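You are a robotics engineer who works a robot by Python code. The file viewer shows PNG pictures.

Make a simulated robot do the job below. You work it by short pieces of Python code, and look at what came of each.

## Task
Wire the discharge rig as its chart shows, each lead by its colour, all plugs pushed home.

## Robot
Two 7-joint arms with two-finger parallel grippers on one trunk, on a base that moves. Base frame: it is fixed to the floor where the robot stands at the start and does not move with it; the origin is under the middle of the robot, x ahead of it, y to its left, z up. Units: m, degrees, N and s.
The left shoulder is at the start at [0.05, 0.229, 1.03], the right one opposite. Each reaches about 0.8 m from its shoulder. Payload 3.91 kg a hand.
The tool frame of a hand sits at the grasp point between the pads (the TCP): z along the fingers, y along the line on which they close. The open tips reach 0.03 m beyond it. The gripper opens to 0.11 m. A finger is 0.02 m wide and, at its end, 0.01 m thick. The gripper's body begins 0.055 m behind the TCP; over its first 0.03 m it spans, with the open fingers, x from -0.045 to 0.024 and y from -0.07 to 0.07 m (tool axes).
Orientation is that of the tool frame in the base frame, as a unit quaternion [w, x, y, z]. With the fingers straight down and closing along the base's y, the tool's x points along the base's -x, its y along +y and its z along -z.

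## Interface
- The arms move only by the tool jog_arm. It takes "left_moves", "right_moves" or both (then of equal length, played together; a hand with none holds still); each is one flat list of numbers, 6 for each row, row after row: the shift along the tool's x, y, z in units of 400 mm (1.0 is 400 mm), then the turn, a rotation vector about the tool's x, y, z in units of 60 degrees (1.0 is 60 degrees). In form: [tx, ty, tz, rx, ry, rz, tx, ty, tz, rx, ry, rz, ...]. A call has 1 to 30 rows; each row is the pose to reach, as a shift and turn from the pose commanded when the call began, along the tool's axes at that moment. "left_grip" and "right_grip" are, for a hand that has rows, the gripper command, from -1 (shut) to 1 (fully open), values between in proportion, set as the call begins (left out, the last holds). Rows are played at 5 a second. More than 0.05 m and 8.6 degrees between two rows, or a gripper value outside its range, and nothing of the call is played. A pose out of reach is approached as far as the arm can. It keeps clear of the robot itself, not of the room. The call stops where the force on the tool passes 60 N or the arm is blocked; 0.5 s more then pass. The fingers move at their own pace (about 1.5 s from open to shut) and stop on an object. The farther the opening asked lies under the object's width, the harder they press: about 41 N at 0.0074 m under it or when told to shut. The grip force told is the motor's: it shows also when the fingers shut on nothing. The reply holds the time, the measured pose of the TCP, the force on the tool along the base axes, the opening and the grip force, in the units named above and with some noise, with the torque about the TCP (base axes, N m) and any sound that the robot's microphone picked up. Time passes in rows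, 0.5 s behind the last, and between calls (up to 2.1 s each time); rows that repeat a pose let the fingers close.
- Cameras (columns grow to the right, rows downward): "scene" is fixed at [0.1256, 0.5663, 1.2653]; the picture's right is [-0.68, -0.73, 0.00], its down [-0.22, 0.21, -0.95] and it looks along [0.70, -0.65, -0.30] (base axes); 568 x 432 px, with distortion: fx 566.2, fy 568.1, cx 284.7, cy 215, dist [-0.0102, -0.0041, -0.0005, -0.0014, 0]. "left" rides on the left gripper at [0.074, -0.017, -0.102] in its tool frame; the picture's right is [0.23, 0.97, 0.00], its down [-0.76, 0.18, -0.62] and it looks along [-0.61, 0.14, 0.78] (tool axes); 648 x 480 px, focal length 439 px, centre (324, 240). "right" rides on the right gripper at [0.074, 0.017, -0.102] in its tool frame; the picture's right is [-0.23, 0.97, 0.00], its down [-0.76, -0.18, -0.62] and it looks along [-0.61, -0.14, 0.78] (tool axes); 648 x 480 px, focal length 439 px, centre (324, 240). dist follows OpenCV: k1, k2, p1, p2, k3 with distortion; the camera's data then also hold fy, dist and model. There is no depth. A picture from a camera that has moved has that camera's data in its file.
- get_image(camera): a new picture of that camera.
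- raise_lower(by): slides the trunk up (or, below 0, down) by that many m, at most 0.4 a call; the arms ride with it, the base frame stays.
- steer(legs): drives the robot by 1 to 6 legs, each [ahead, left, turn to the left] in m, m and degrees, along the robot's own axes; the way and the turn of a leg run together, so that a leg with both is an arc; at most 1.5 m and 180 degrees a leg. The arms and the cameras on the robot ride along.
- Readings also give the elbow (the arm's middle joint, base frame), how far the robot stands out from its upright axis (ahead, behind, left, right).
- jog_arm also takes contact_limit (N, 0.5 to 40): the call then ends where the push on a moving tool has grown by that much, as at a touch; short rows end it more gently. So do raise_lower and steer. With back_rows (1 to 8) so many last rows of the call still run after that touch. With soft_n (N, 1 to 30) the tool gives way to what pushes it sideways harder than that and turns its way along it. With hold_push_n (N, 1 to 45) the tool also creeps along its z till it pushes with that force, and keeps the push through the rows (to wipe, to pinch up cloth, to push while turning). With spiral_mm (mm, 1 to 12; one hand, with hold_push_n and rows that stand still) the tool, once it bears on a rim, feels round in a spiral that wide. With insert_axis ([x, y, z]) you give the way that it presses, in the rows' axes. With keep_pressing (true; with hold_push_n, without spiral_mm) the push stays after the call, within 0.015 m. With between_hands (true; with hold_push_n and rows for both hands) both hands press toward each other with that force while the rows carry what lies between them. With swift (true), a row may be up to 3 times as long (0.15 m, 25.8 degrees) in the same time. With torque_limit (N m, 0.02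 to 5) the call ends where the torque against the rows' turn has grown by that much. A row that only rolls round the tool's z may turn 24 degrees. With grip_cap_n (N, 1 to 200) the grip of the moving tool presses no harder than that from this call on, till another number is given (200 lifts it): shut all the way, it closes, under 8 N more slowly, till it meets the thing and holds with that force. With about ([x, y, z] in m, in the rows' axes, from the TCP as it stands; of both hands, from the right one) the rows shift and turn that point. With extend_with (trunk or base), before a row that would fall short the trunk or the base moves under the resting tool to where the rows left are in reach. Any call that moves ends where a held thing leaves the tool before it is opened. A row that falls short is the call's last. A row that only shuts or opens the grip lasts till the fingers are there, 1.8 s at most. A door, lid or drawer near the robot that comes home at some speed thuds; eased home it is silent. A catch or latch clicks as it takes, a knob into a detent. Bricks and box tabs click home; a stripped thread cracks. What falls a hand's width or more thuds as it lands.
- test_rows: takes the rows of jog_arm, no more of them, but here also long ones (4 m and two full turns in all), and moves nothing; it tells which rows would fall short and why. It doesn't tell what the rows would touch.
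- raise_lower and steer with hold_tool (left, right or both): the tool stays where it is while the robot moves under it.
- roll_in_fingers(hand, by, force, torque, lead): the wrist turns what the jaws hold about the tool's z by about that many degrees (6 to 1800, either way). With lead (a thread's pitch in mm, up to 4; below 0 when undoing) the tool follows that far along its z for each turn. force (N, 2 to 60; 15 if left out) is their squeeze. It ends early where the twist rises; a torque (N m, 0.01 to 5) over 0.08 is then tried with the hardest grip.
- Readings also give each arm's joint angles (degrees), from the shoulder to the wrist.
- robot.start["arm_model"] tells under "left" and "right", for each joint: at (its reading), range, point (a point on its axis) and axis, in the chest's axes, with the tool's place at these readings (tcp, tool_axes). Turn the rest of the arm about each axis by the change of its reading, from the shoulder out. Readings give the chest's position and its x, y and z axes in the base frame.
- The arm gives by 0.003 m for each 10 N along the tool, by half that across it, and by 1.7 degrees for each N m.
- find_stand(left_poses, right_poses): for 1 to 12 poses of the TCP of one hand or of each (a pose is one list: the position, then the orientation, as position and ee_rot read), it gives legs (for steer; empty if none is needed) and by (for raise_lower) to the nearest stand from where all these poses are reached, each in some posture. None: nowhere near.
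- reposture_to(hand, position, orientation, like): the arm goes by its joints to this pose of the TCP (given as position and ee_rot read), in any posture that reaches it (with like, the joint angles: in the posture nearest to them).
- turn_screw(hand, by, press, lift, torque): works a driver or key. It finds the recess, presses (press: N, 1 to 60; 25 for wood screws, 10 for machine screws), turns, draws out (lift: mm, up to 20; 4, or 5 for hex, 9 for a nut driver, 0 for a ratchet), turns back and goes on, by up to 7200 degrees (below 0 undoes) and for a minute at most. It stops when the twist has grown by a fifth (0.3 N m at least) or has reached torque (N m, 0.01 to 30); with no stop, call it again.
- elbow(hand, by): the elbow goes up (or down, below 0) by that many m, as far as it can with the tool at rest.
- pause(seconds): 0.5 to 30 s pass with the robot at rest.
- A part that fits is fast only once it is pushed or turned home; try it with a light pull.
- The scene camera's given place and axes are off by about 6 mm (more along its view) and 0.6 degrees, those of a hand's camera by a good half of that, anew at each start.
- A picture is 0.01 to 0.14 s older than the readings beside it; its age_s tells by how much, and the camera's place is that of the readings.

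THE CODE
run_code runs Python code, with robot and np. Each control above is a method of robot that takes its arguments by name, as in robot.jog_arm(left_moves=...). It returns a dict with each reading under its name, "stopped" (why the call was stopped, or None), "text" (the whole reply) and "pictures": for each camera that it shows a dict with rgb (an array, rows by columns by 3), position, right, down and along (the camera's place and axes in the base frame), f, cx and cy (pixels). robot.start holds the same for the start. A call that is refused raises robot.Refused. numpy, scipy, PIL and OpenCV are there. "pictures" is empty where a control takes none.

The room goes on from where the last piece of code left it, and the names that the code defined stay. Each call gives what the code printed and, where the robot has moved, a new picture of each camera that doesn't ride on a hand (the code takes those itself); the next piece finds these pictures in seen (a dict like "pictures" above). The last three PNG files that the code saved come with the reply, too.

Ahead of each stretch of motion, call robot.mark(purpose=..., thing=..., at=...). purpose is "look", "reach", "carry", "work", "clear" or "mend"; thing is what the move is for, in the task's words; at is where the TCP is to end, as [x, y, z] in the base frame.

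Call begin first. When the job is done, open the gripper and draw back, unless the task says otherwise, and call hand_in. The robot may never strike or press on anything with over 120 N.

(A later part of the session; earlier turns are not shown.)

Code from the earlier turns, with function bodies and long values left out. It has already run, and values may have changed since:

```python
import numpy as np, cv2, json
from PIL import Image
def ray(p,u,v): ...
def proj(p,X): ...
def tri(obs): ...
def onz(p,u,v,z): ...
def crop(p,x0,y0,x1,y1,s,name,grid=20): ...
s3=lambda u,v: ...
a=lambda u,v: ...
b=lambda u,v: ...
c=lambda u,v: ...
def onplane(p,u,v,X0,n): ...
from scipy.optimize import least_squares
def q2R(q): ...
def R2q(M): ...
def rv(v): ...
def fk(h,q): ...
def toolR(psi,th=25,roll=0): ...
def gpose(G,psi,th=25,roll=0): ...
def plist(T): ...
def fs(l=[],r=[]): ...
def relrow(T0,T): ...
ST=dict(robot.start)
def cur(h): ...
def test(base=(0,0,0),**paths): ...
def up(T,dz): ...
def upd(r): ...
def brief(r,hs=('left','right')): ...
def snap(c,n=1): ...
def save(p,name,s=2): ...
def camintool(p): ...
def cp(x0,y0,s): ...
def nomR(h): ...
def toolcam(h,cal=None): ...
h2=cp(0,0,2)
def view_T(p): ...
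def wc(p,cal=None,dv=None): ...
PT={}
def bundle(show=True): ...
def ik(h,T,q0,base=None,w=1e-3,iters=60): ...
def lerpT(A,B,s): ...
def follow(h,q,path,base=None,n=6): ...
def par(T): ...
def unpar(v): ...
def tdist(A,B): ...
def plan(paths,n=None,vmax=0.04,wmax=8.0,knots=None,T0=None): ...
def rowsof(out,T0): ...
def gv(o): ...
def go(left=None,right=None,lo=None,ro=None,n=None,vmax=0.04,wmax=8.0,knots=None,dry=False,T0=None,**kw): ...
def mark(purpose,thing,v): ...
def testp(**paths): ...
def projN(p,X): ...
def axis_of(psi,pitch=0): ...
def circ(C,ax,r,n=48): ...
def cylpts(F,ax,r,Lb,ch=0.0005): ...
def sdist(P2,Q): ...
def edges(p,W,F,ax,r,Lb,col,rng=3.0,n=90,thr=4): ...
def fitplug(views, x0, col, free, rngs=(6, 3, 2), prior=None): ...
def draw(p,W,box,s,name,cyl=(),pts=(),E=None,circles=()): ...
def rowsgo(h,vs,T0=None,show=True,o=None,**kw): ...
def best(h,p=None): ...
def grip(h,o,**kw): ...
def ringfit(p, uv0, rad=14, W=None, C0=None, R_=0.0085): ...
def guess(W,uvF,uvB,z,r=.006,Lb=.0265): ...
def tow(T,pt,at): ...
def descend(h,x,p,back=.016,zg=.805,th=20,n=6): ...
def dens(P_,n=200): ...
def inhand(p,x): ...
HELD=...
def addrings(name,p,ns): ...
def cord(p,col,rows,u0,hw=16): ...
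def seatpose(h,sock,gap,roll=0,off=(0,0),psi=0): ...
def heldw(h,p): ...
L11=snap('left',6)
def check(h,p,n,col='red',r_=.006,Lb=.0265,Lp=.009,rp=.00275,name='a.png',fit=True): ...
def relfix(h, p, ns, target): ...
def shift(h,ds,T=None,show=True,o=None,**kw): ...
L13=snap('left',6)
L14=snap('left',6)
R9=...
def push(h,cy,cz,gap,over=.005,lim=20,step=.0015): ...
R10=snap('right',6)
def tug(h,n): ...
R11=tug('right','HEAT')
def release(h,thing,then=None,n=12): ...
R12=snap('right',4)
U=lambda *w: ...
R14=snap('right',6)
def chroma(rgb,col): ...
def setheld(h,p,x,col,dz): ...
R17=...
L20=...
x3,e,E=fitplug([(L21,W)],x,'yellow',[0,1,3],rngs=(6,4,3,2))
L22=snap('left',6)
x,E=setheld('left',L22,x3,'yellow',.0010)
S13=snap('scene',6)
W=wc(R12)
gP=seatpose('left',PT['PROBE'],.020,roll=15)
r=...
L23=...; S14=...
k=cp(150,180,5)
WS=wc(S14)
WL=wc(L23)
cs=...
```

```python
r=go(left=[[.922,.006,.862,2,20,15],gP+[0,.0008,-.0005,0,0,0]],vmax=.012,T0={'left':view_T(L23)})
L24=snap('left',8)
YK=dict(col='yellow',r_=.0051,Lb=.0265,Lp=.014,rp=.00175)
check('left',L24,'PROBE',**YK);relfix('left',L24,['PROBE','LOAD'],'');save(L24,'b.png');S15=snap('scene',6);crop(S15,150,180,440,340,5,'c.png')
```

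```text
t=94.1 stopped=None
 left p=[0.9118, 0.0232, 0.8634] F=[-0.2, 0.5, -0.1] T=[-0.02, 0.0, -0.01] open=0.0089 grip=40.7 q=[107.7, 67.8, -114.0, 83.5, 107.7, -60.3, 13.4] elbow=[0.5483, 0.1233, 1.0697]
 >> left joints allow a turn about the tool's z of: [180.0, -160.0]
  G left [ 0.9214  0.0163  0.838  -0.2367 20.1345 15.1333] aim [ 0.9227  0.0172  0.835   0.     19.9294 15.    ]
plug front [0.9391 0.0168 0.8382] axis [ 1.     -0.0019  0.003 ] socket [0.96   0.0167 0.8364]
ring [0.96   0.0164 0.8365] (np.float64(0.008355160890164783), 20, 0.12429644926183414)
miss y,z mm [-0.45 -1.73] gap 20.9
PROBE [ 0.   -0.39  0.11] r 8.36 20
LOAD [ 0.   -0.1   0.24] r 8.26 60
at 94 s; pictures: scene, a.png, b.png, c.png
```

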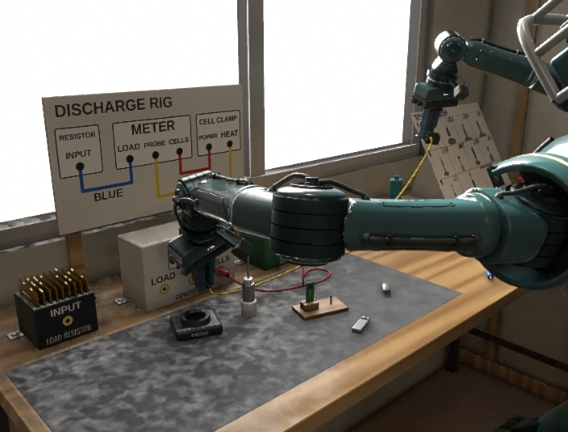

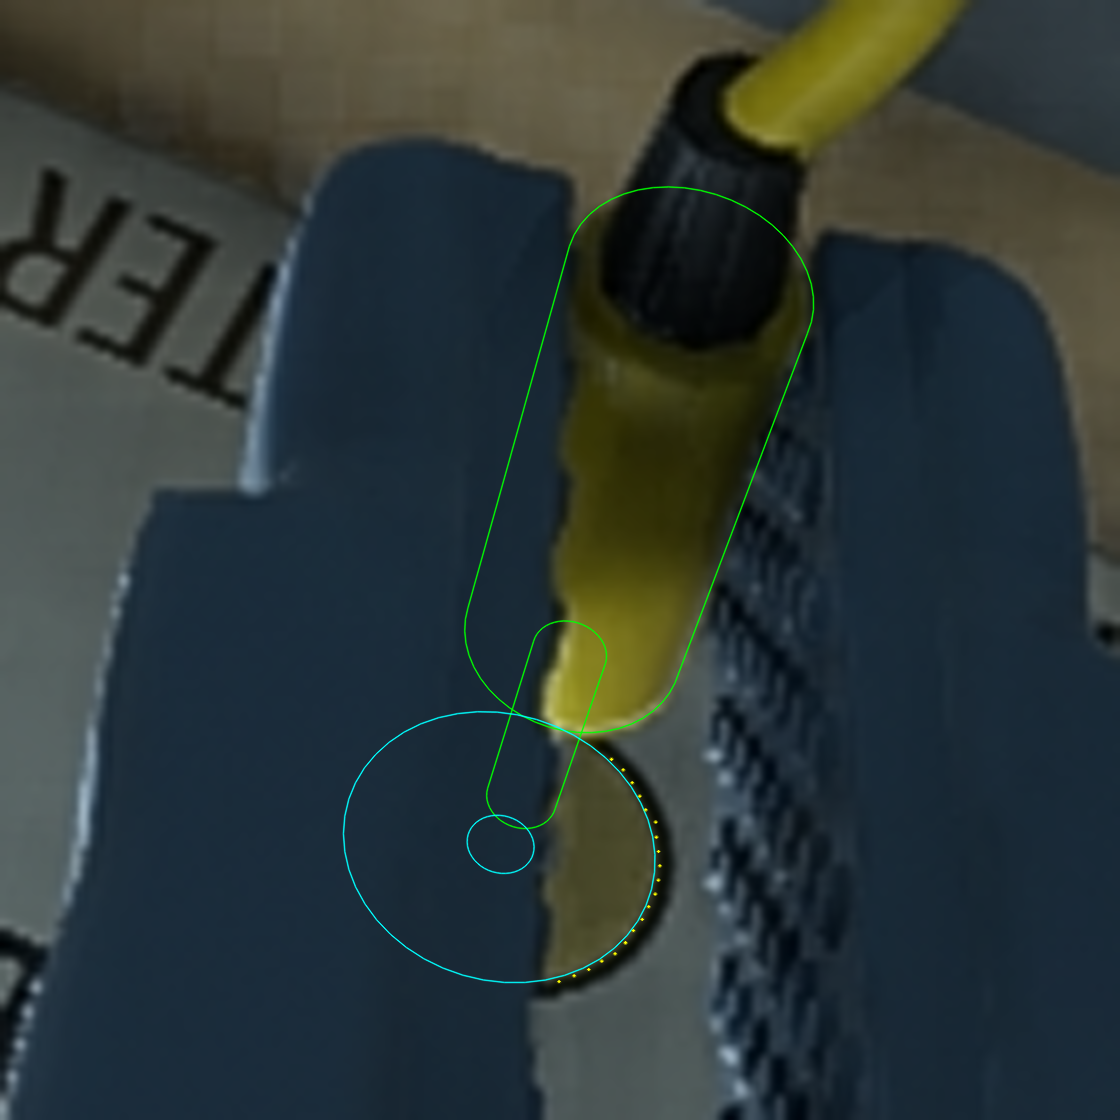

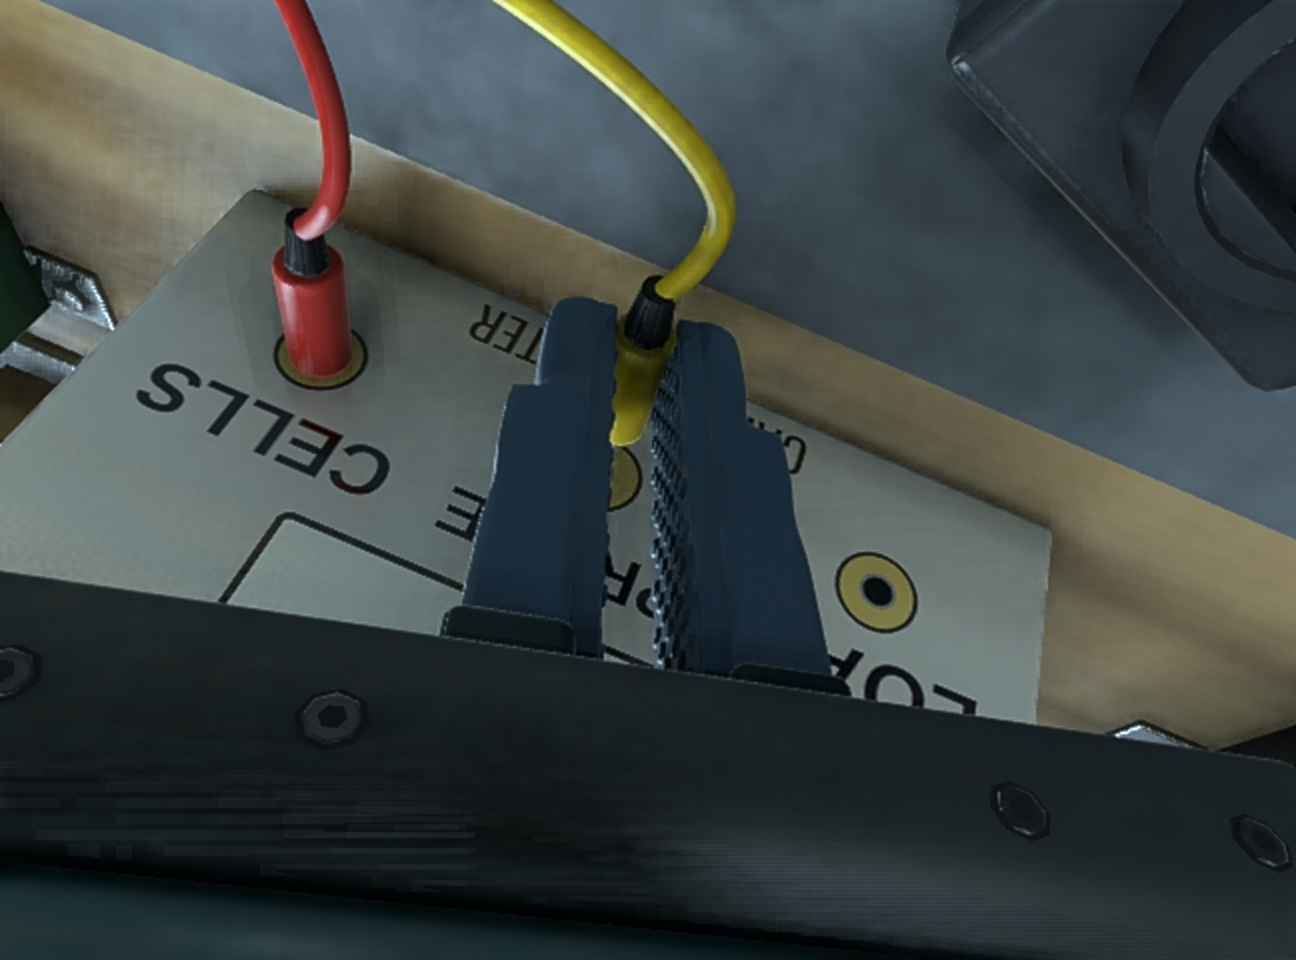

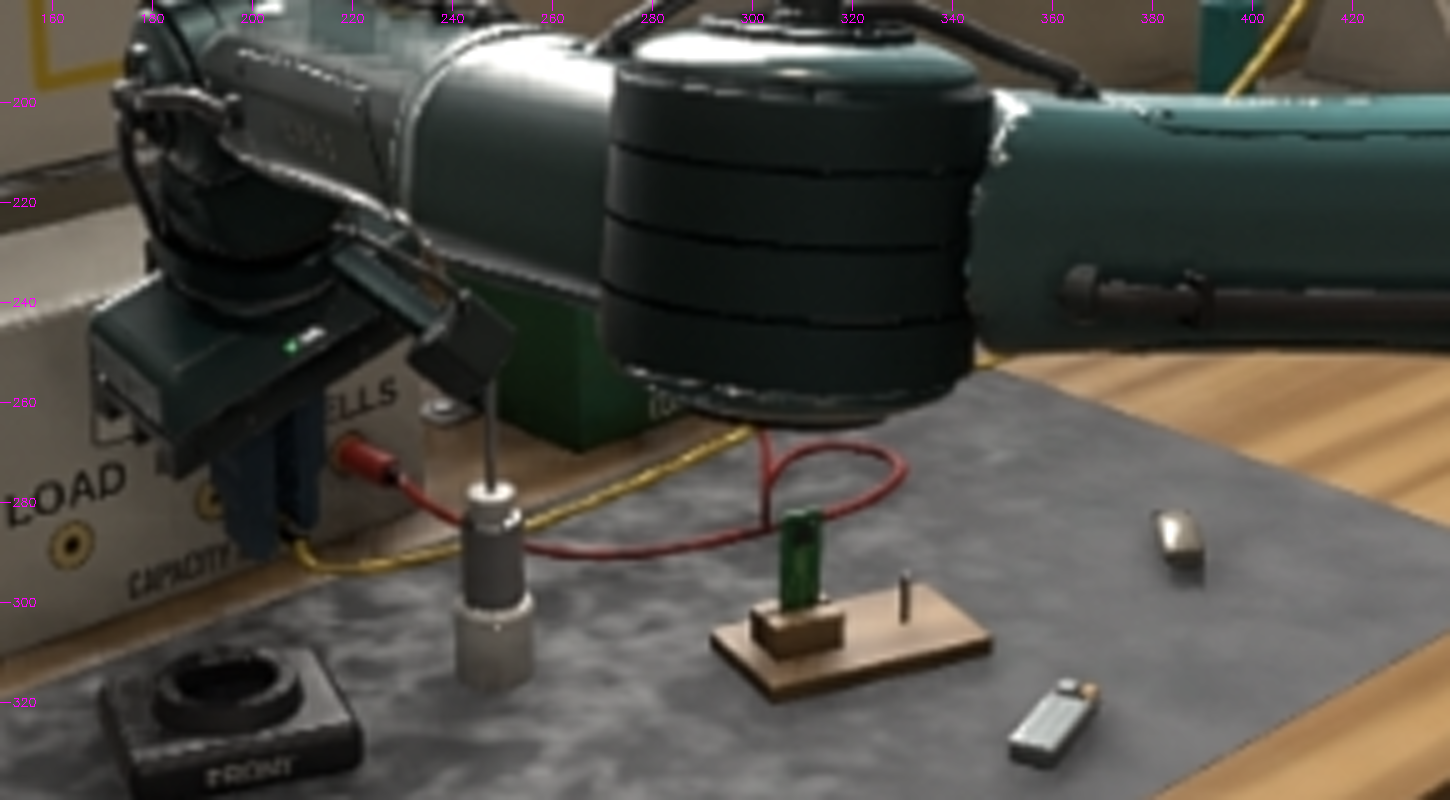

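```python
def ringedges(p,W,C,r=.0082,rng=2.5,chan='gb'):
    f=p['rgb'].astype(np.float32);ch=f[...,1]-f[...,2] if chan=='gb' else f[...,0]-f[...,2]
    Q=projN(W,circ(C,np.array([1.,0,0]),r,72));Tn=np.roll(Q,-1,0)-np.roll(Q,1,0);Nn=np.stack([Tn[:,1],-Tn[:,0]],1);Nn/=np.linalg.norm(Nn,axis=1)[:,None]
    if np.mean(np.sum(Nn*(Q-Q.mean(0)),1))<0: Nn=-Nn
    ts=np.arange(-rng-1,rng+1.01,.125);G=Q[:,None,:]+ts[None,:,None]*Nn[:,None,:]
    V=cv2.remap(ch,G[...,0].astype(np.float32),G[...,1].astype(np.float32),cv2.INTER_CUBIC);D=V[:,:-16]-V[:,16:];tc=ts[8:-8]
    k=D.argmax(1);m=D.max(1);ok=(m>max(8,.5*np.percentile(m,85)))&(k>0)&(k<len(tc)-1)
    return (Q+tc[k][:,None]*Nn)[ok]
def rigfit(h,p,ns,target,chan='gb',sx=1.0):
    W=wc(p);d=np.zeros(4);ex=np.array([1.,0,0])
    for rng in (5,3,2):
        E={n:ringedges(p,W,PT[n]+d[:3]*1e-3,.0082+d[3]*1e-3,rng,chan) for n in ns}
        f=lambda d:np.concatenate([sdist(projN(W,circ(PT[n]+d[:3]*1e-3,ex,.0082+d[3]*1e-3,90)),E[n]) for n in ns if len(E[n])]+[[d[0]*.5/sx,d[3]*5]])
        so=least_squares(f,d,loss='cauchy',f_scale=.4);d=so.x
    F,ax=heldw(h,p);C=PT[target]+d[:3]*1e-3;tip=F+ax*min(.014,C[0]-F[0])
    print('offset',d.round(2),{n:len(E[n]) for n in ns},'res',np.median(np.abs(so.fun)).round(2),'miss y,z',((C-tip)[1:]*1000).round(2),'gap',round((C[0]-F[0])*1000,1))
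    return (C-tip)[1],(C-tip)[2],C[0]-F[0]
rigfit('left',L24,['CELLS','PROBE','LOAD'],'PROBE')
keep=HELD['left'];HELD['left']=(np.array([-0.0169,-0.0002,0.0316]),np.array([-0.9416,0,0.3367]))
for p in (L11,L13,L14): rigfit('left',p,['CELLS','PROBE','LOAD'],'CELLS')
HELD['left']=keep
```

```text
offset [-0.4  -0.23  0.42 -0.06] {'CELLS': 48, 'PROBE': 25, 'LOAD': 72} res 0.16 miss y,z [-0.3 -1.4] gap 20.5
offset [ 0.32  1.55 -0.18 -0.04] {'CELLS': 24, 'PROBE': 72, 'LOAD': 72} res 0.12 miss y,z [-0.92 -1.26] gap 17.3
offset [ 0.48  0.63 -0.12 -0.07] {'CELLS': 25, 'PROBE': 72, 'LOAD': 72} res 0.12 miss y,z [ 0.36 -0.13] gap 0.2
offset [-1.08  1.55  0.34 -0.06] {'CELLS': 25, 'PROBE': 72, 'LOAD': 72} res 0.12 miss y,z [0.31 0.03] gap 0.0
at 94 s; pictures: none, as the robot has not moved
```

```python
mark('work','yellow lead, plug into the meter PROBE socket',seatpose('left',PT['PROBE'],0,roll=15))
r=push('left',-.0003,-.0014,.0205,over=.005,lim=18)
L25=snap('left',8);rigfit('left',L25,['CELLS','LOAD'],'PROBE');check('left',L25,'PROBE',fit=False,**YK)
```

```text
t=97.5 stopped=None
 left p=[0.9341, 0.0257, 0.8626] F=[-13.0, 1.4, 4.5] T=[-0.01, 0.17, -0.04] open=0.0089 grip=40.9 q=[105.3, 63.3, -112.7, 77.0, 110.0, -61.0, 10.8] elbow=[0.5726, 0.1139, 1.0648]
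 >> left joints allow a turn about the tool's z of: [180.0, -170.0]
 >> heard: snap
  G [ 0.9434  0.0188  0.8371 -0.1371 19.5318 15.0205]
offset [ 0.97  1.77 -0.04 -0.03] {'CELLS': 49, 'LOAD': 72} res 0.12 miss y,z [-0.02 -0.69] gap 0.4
plug front [0.9605 0.0185 0.8371] axis [ 1.     -0.0039 -0.0076] socket [0.96   0.0167 0.8364]
miss y,z mm [-1.8  -0.66] gap -0.6
at 98 s; pictures: scene, a.png
```

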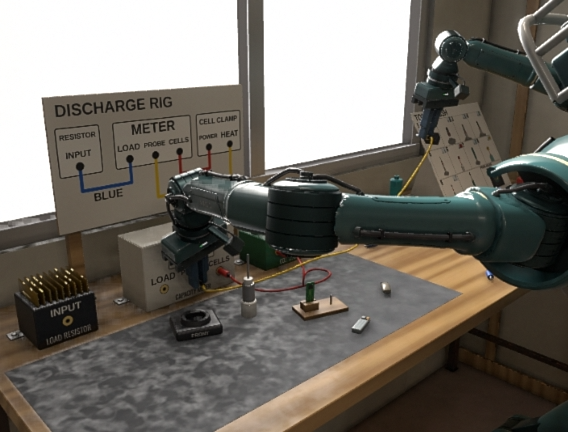

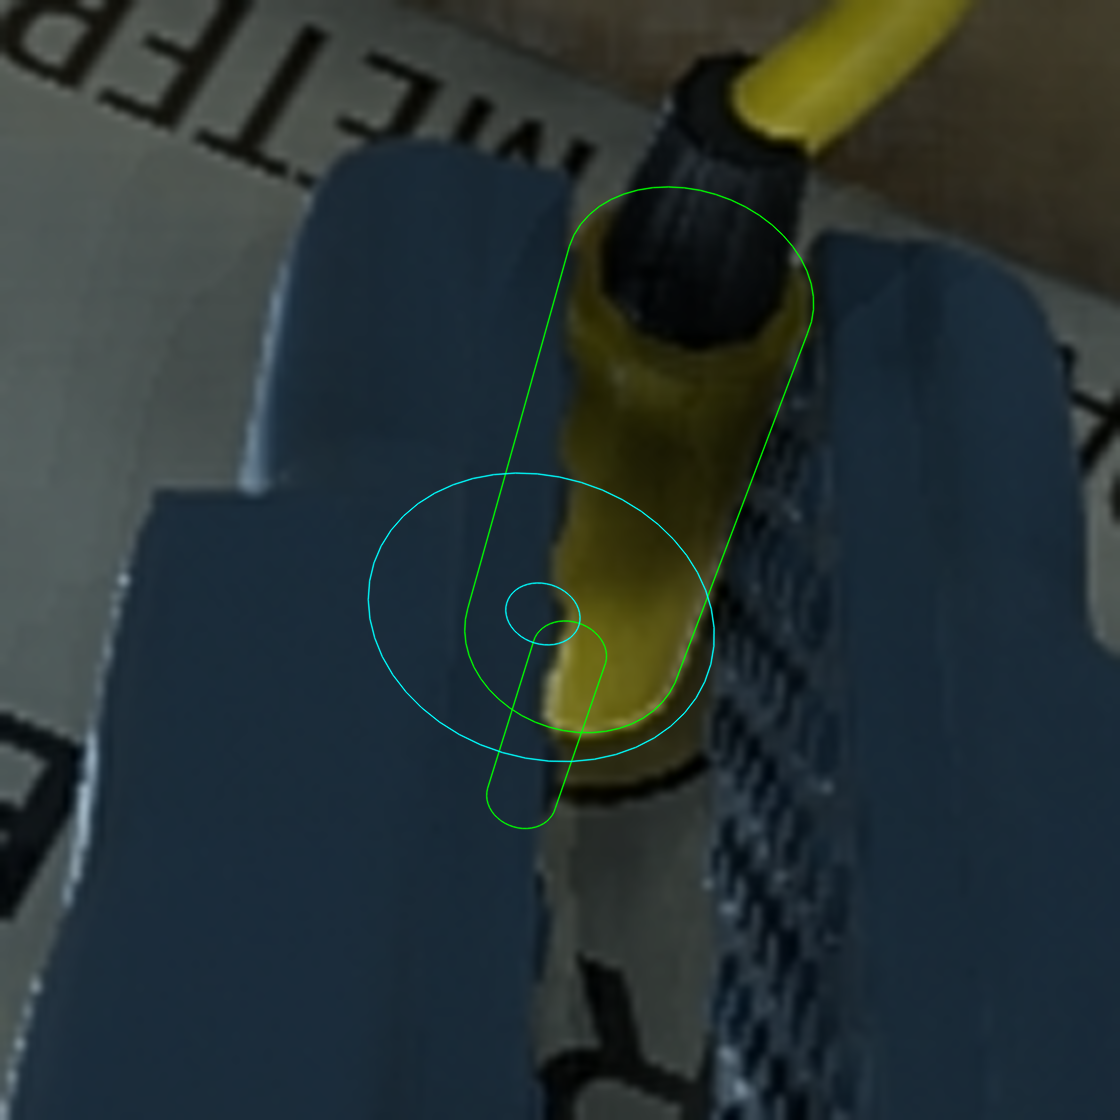

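```python
def tug(h):
    F=np.array(ST[h+'_wrist_force']);d=(-F[0]+3.0)/2780;ly,lz=F[1]/7000,F[2]/5500
    r=shift(h,[[-d*.45,ly/2,lz/2],[-d*.85,ly,lz],[-d,ly,lz],[-d,ly,lz]]);return snap(h,6)
L26=tug('left');rigfit('left',L26,['CELLS','LOAD'],'PROBE')
```

```text
t=98.5 stopped=None
 left p=[0.9338, 0.0255, 0.8623] F=[2.6, 2.1, 1.2] T=[0.03, -0.03, 0.09] open=0.009 grip=41.8 q=[105.5, 64.1, -112.7, 78.1, 109.2, -60.3, 11.6] elbow=[0.5709, 0.1155, 1.0673]
 >> left joints allow a turn about the tool's z of: [180.0, -170.0]
  G [ 0.9434  0.0187  0.8369  0.1314 20.0856 15.081 ]
offset [ 0.79  1.33 -0.08  0.  ] {'CELLS': 49, 'LOAD': 72} res 0.14 miss y,z [-0.04 -0.66] gap 0.3
at 99 s; pictures: scene
```

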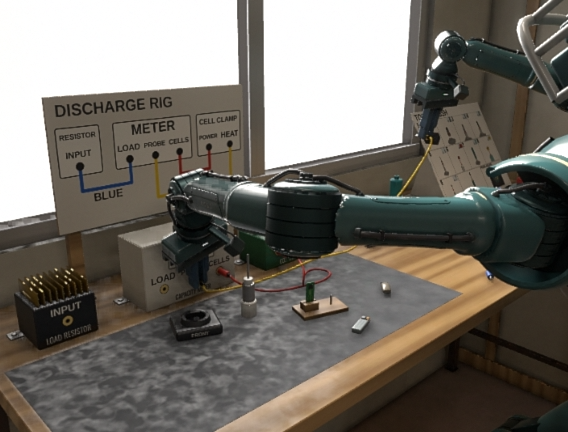

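```python
r=release('left','yellow lead, plug in PROBE')
L27=snap('left',4);save(L27,'c.png',1)
gH=seatpose('right',PT['HEAT'],.022,roll=-12);print(gH)
mark('carry','yellow lead, plug to the cell clamp HEAT socket',gH)
r=go(left=[[.90,.015,.97,5,18,8],[.83,-.01,1.02,25,16,0],[.79,-.04,1.02,45,15,0]],right=[[.775,-.51,1.05,0,15,0],[.755,-.425,.975,0,15,0],[.85,-.35,.895,0,15,-6],[.912,-.283,.85,0,15,-12],gH],vmax=.024)
if r:
    R21=snap('right',8);check('right',R21,'HEAT',**YK);rigfit('right',R21,['HEAT','POWER'],'HEAT');save(R21,'b.png')
```

```text
t=100.6 stopped=None
 left p=[0.9175, 0.0242, 0.9195] F=[0.3, -0.2, -0.5] T=[0.0, 0.0, 0.01] open=0.0299 grip=0.0 q=[114.7, 65.9, -113.5, 80.9, 109.6, -67.8, 14.0] elbow=[0.5574, 0.1179, 1.0855]
 >> left joints allow a turn about the tool's z of: [180.0, -160.0]
  G [ 0.9272  0.0174  0.8941  0.0002 20.2168 15.0586]
[  0.9207  -0.2672   0.835   -0.      14.8143 -12.    ]
t=106.0 stopped=None
 left p=[0.7873, -0.0448, 1.0512] F=[0.7, -0.7, 0.2] T=[0.02, -0.01, -0.03] open=0.0299 grip=0.1 q=[139.9, 61.9, -113.5, 107.1, 102.6, -103.1, 85.4] elbow=[0.5346, 0.1078, 1.154]
 right p=[0.9148, -0.2719, 0.861] F=[-1.2, -0.2, 0.5] T=[-0.04, 0.02, -0.01] open=0.0091 grip=41.3 q=[97.3, -3.5, -100.6, 64.1, 91.9, -66.7, 70.3] elbow=[0.7272, -0.5761, 1.074]
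 >> left joints allow a turn about the tool's z of: [260.0, -90.0]
 >> right joints allow a turn about the tool's z of: [100.0, -240.0]
  G left [ 0.7923 -0.0398  1.0241 44.9141 14.6751 -0.0242] aim [ 0.79 -0.04  1.02 45.   15.    0.  ]
  G right [  0.922   -0.2663   0.8345  -0.161   14.8905 -12.0628] aim [  0.9207  -0.2672   0.835   -0.      14.8143 -12.    ]
plug front [ 0.9377 -0.2669  0.8365] axis [ 1.     -0.0036  0.0006] socket [ 0.9581 -0.2675  0.8367]
ring [ 0.9581 -0.2628  0.8386] (np.float64(0.012184890071795646), 8, 0.05010851463427457)
miss y,z mm [4.18 2.03] gap 20.4
offset [0.13 1.15 0.29 0.  ] {'HEAT': 11, 'POWER': 49} res 0.11 miss y,z [0.6  0.47] gap 20.6
at 106 s; pictures: scene, c.png, a.png, b.png
```

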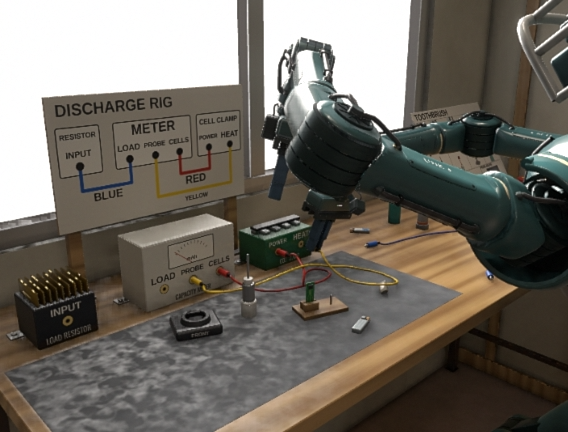

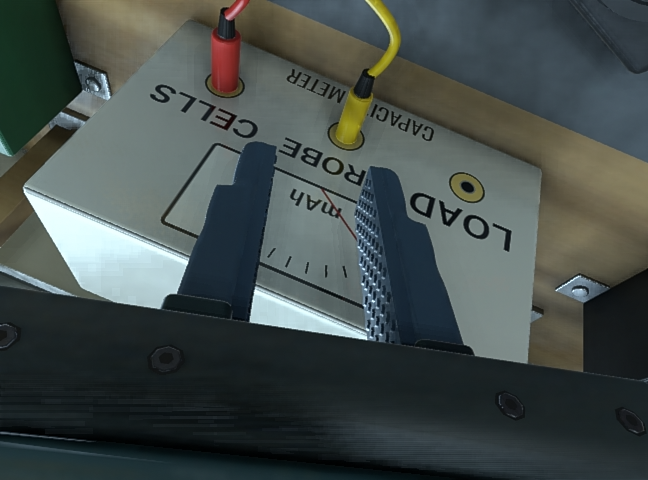

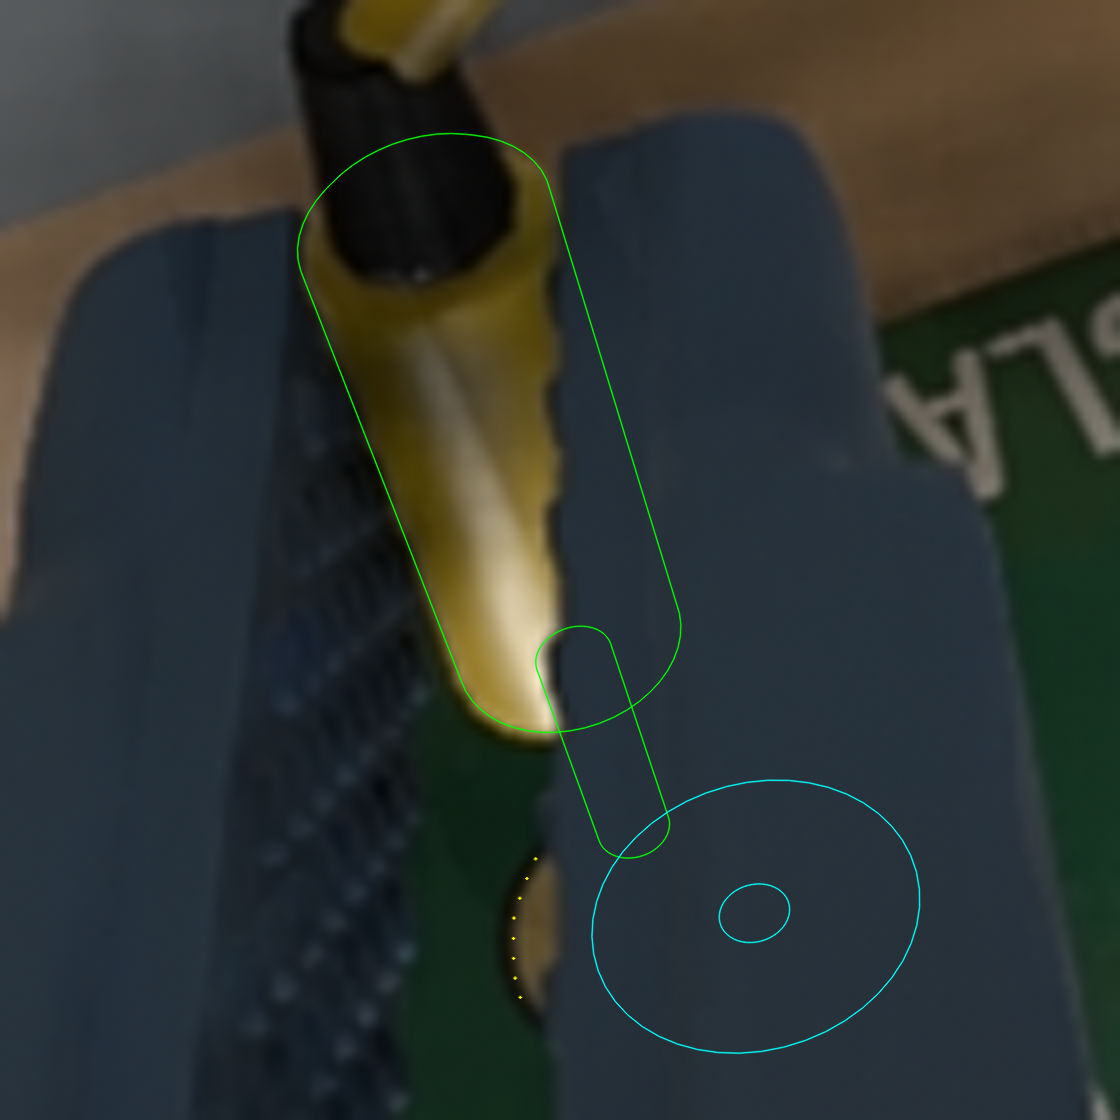

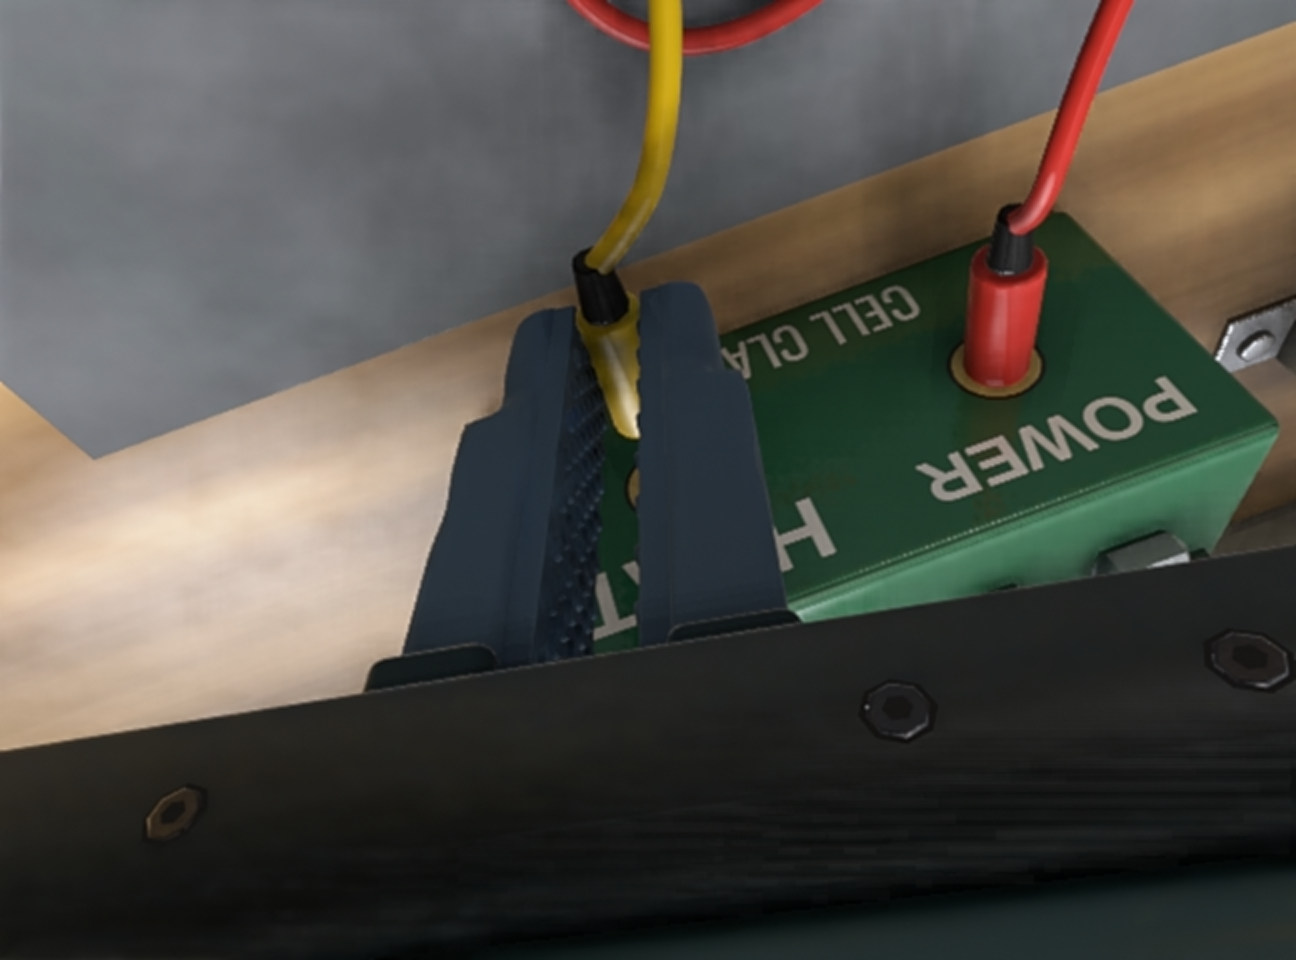

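```python
keep=HELD['right'];HELD['right']=(np.array([-0.0141,0.0002,0.0311]),np.array([-0.9382,0,0.3462]))
for p in (R9,R10,R11): rigfit('right',p,['HEAT','POWER'],'POWER',chan='gb')
HELD['right']=keep
rigfit('right',R21,['HEAT','POWER'],'HEAT',sx=3)
S16=snap('scene',6);crop(S16,260,210,440,330,7,'a.png')
```

```text
offset [ 0.11  0.29  0.22 -0.08] {'HEAT': 72, 'POWER': 22} res 0.11 miss y,z [ 0.35 -0.63] gap 16.2
offset [-0.55  1.39  1.25 -0.12] {'HEAT': 72, 'POWER': 22} res 0.14 miss y,z [0.24 0.72] gap -0.9
offset [-0.35  1.75  0.12 -0.09] {'HEAT': 72, 'POWER': 21} res 0.16 miss y,z [0.03 0.49] gap -0.6
offset [0.1  1.13 0.31 0.01] {'HEAT': 11, 'POWER': 49} res 0.1 miss y,z [0.59 0.49] gap 20.5
at 106 s; pictures: a.png
```

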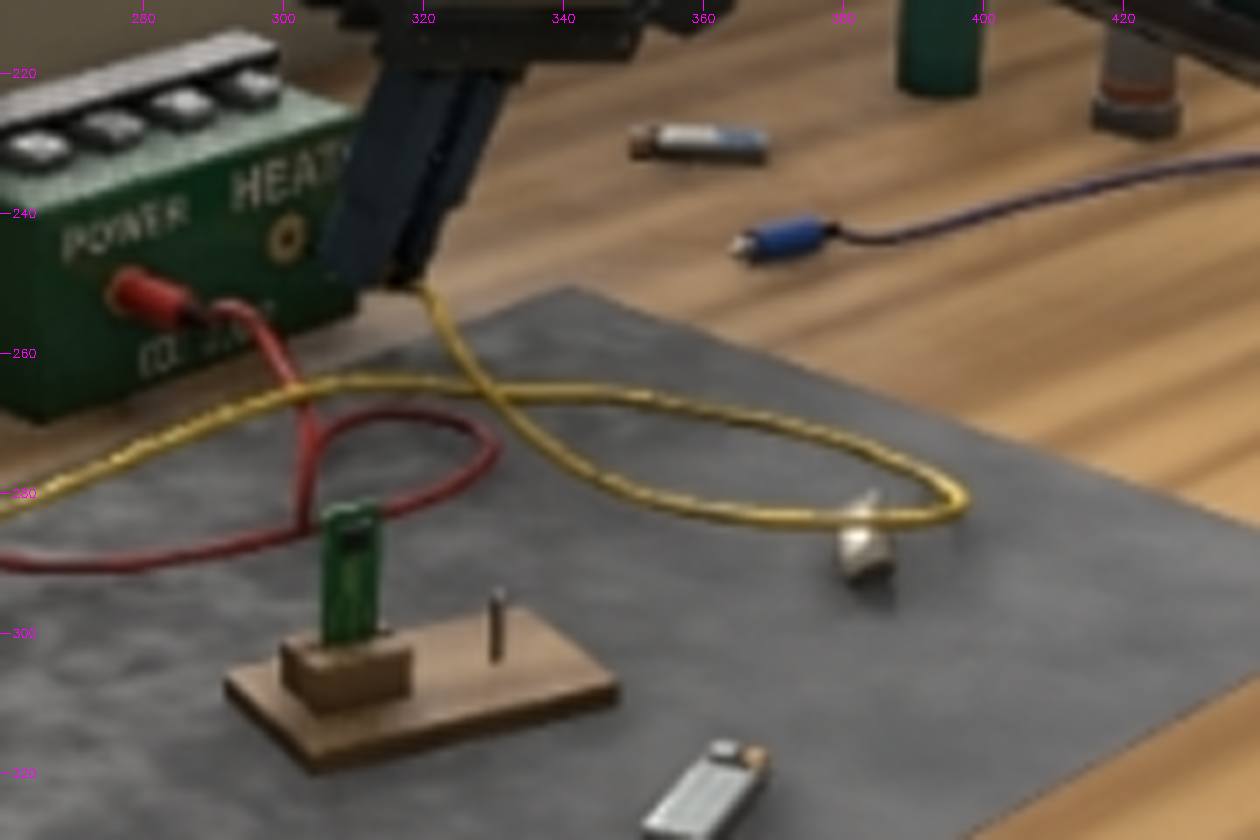

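```python
S17=snap('scene',30)
ims=[cv2.resize(p['rgb'][272:304,368:404],None,fx=18,fy=18,interpolation=cv2.INTER_CUBIC) for p in(S13,S17)]
Image.fromarray(np.hstack(ims)).save('a.png')
crop(R14,430,130,570,210,8,'b.png',10);crop(L20,450,200,560,290,8,'c.png',10)
```

```text
at 106 s; pictures: a.png, b.png, c.png
```

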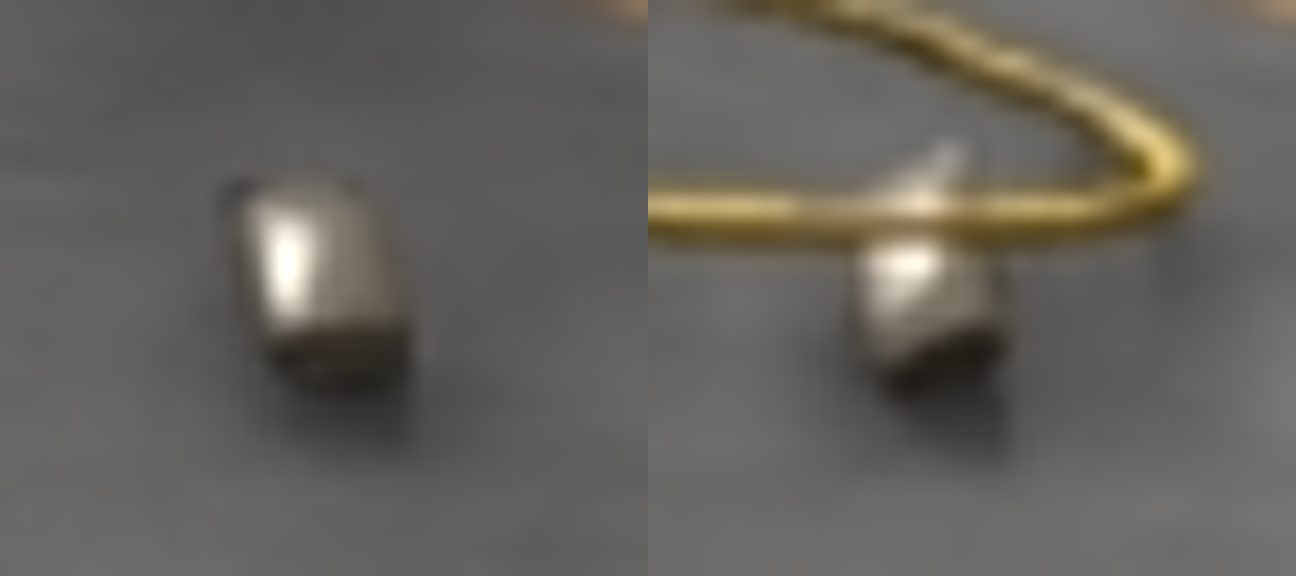

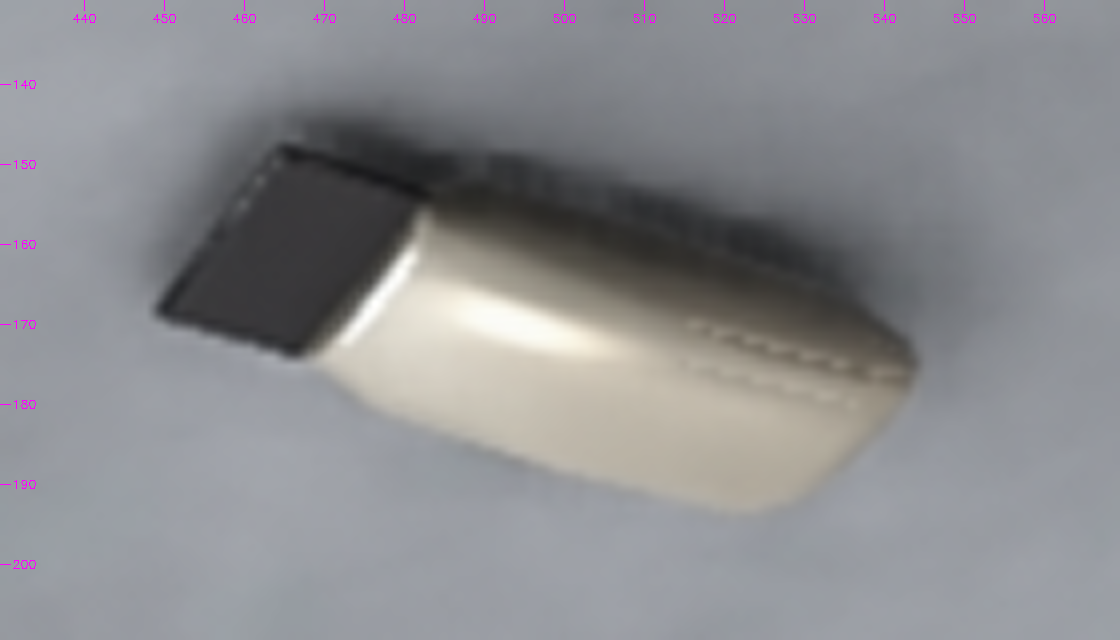

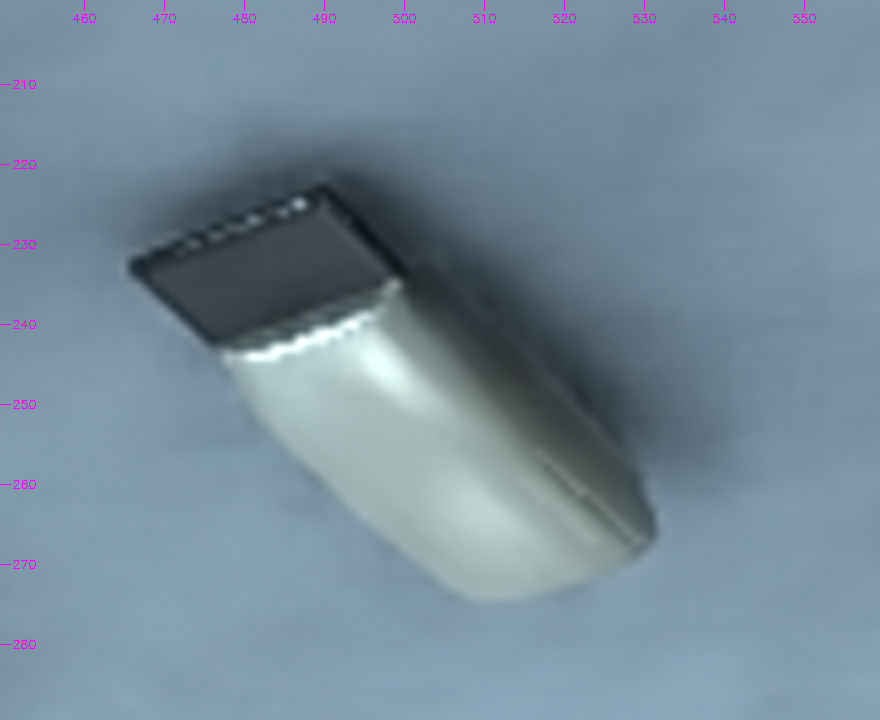

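```python
mark('mend','yellow lead, slack lifted off the small grey stick',[.90,-.52,1.04,0,15,0])
r=go(right=[[.895,-.275,.885,0,15,-8],[.835,-.295,1.0,0,15,0],[.855,-.40,1.08,0,15,0],[.90,-.53,1.05,0,15,0]],vmax=.026)
if r:
    S18=snap('scene',20);crop(S18,260,150,460,330,6,'b.png')
    ims=[cv2.resize(p['rgb'][272:304,368:404],None,fx=18,fy=18,interpolation=cv2.INTER_CUBIC) for p in(S13,S18)]
    Image.fromarray(np.hstack(ims)).save('a.png')
```

```text
t=110.4 stopped=None
 right p=[0.8932, -0.5297, 1.076] F=[0.2, 0.1, -0.8] T=[0.05, -0.03, 0.0] open=0.0091 grip=41.0 q=[119.7, 29.9, -92.4, 81.4, 102.2, -96.9, 51.7] elbow=[0.6632, -0.7497, 1.1692]
 >> right joints allow a turn about the tool's z of: [120.0, -220.0]
  G right [ 0.9003 -0.5296  1.0489  0.1283 14.7049 -0.099 ] aim [ 0.9  -0.53  1.05  0.   15.    0.  ]
at 111 s; pictures: scene, b.png, a.png
```

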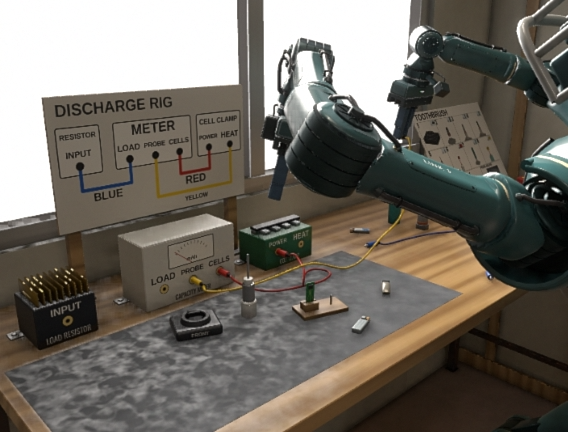

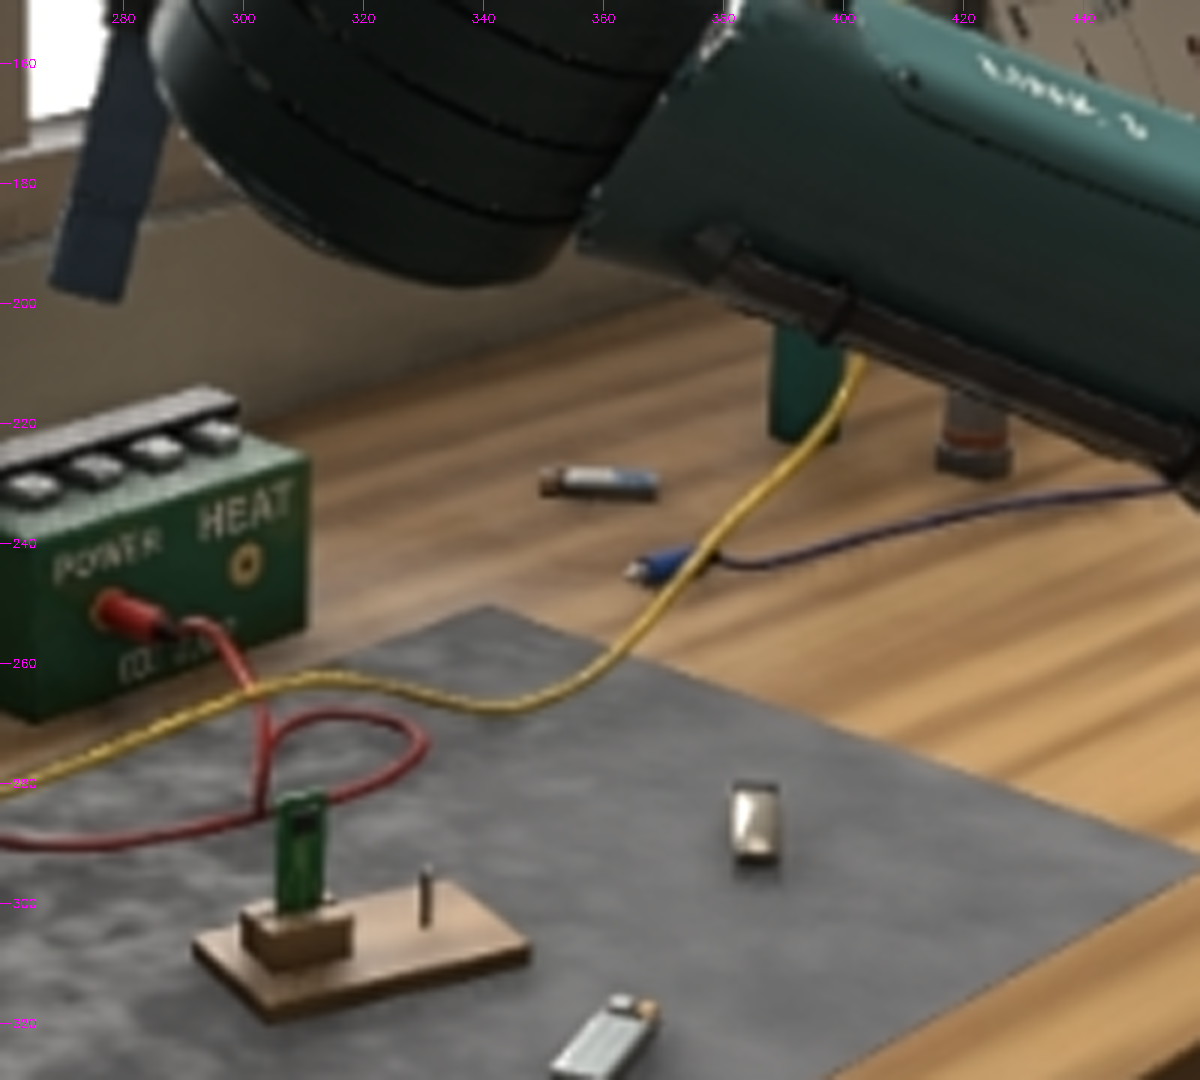

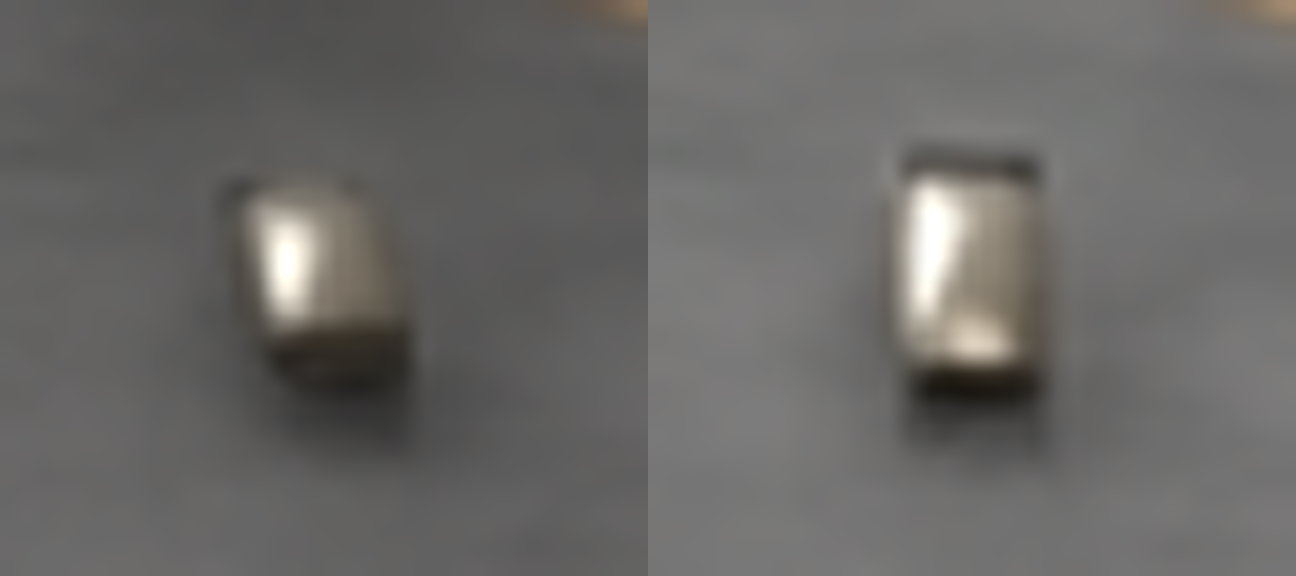

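```python
mark('carry','yellow lead, plug to the cell clamp HEAT socket',gH)
r=go(right=[[.92,-.525,.96,0,15,0],[.928,-.47,.895,0,15,-3],[.925,-.385,.87,0,15,-8]],vmax=.02)
if r:
    S19=snap('scene',10);crop(S19,260,190,460,330,6,'b.png');R22=snap('right',4);save(R22,'a.png',1)
```

```text
t=114.2 stopped=None
 right p=[0.9177, -0.3898, 0.8965] F=[0.0, 0.1, 0.2] T=[-0.02, 0.0, -0.03] open=0.0091 grip=40.8 q=[100.8, 15.2, -96.9, 80.4, 90.3, -74.3, 67.1] elbow=[0.7196, -0.6773, 1.0866]
 >> right joints allow a turn about the tool's z of: [100.0, -230.0]
  G right [ 0.925  -0.386   0.8697  0.0392 15.2072 -8.0919] aim [ 0.925 -0.385  0.87   0.    15.    -8.   ]
at 114 s; pictures: scene, b.png, a.png
```

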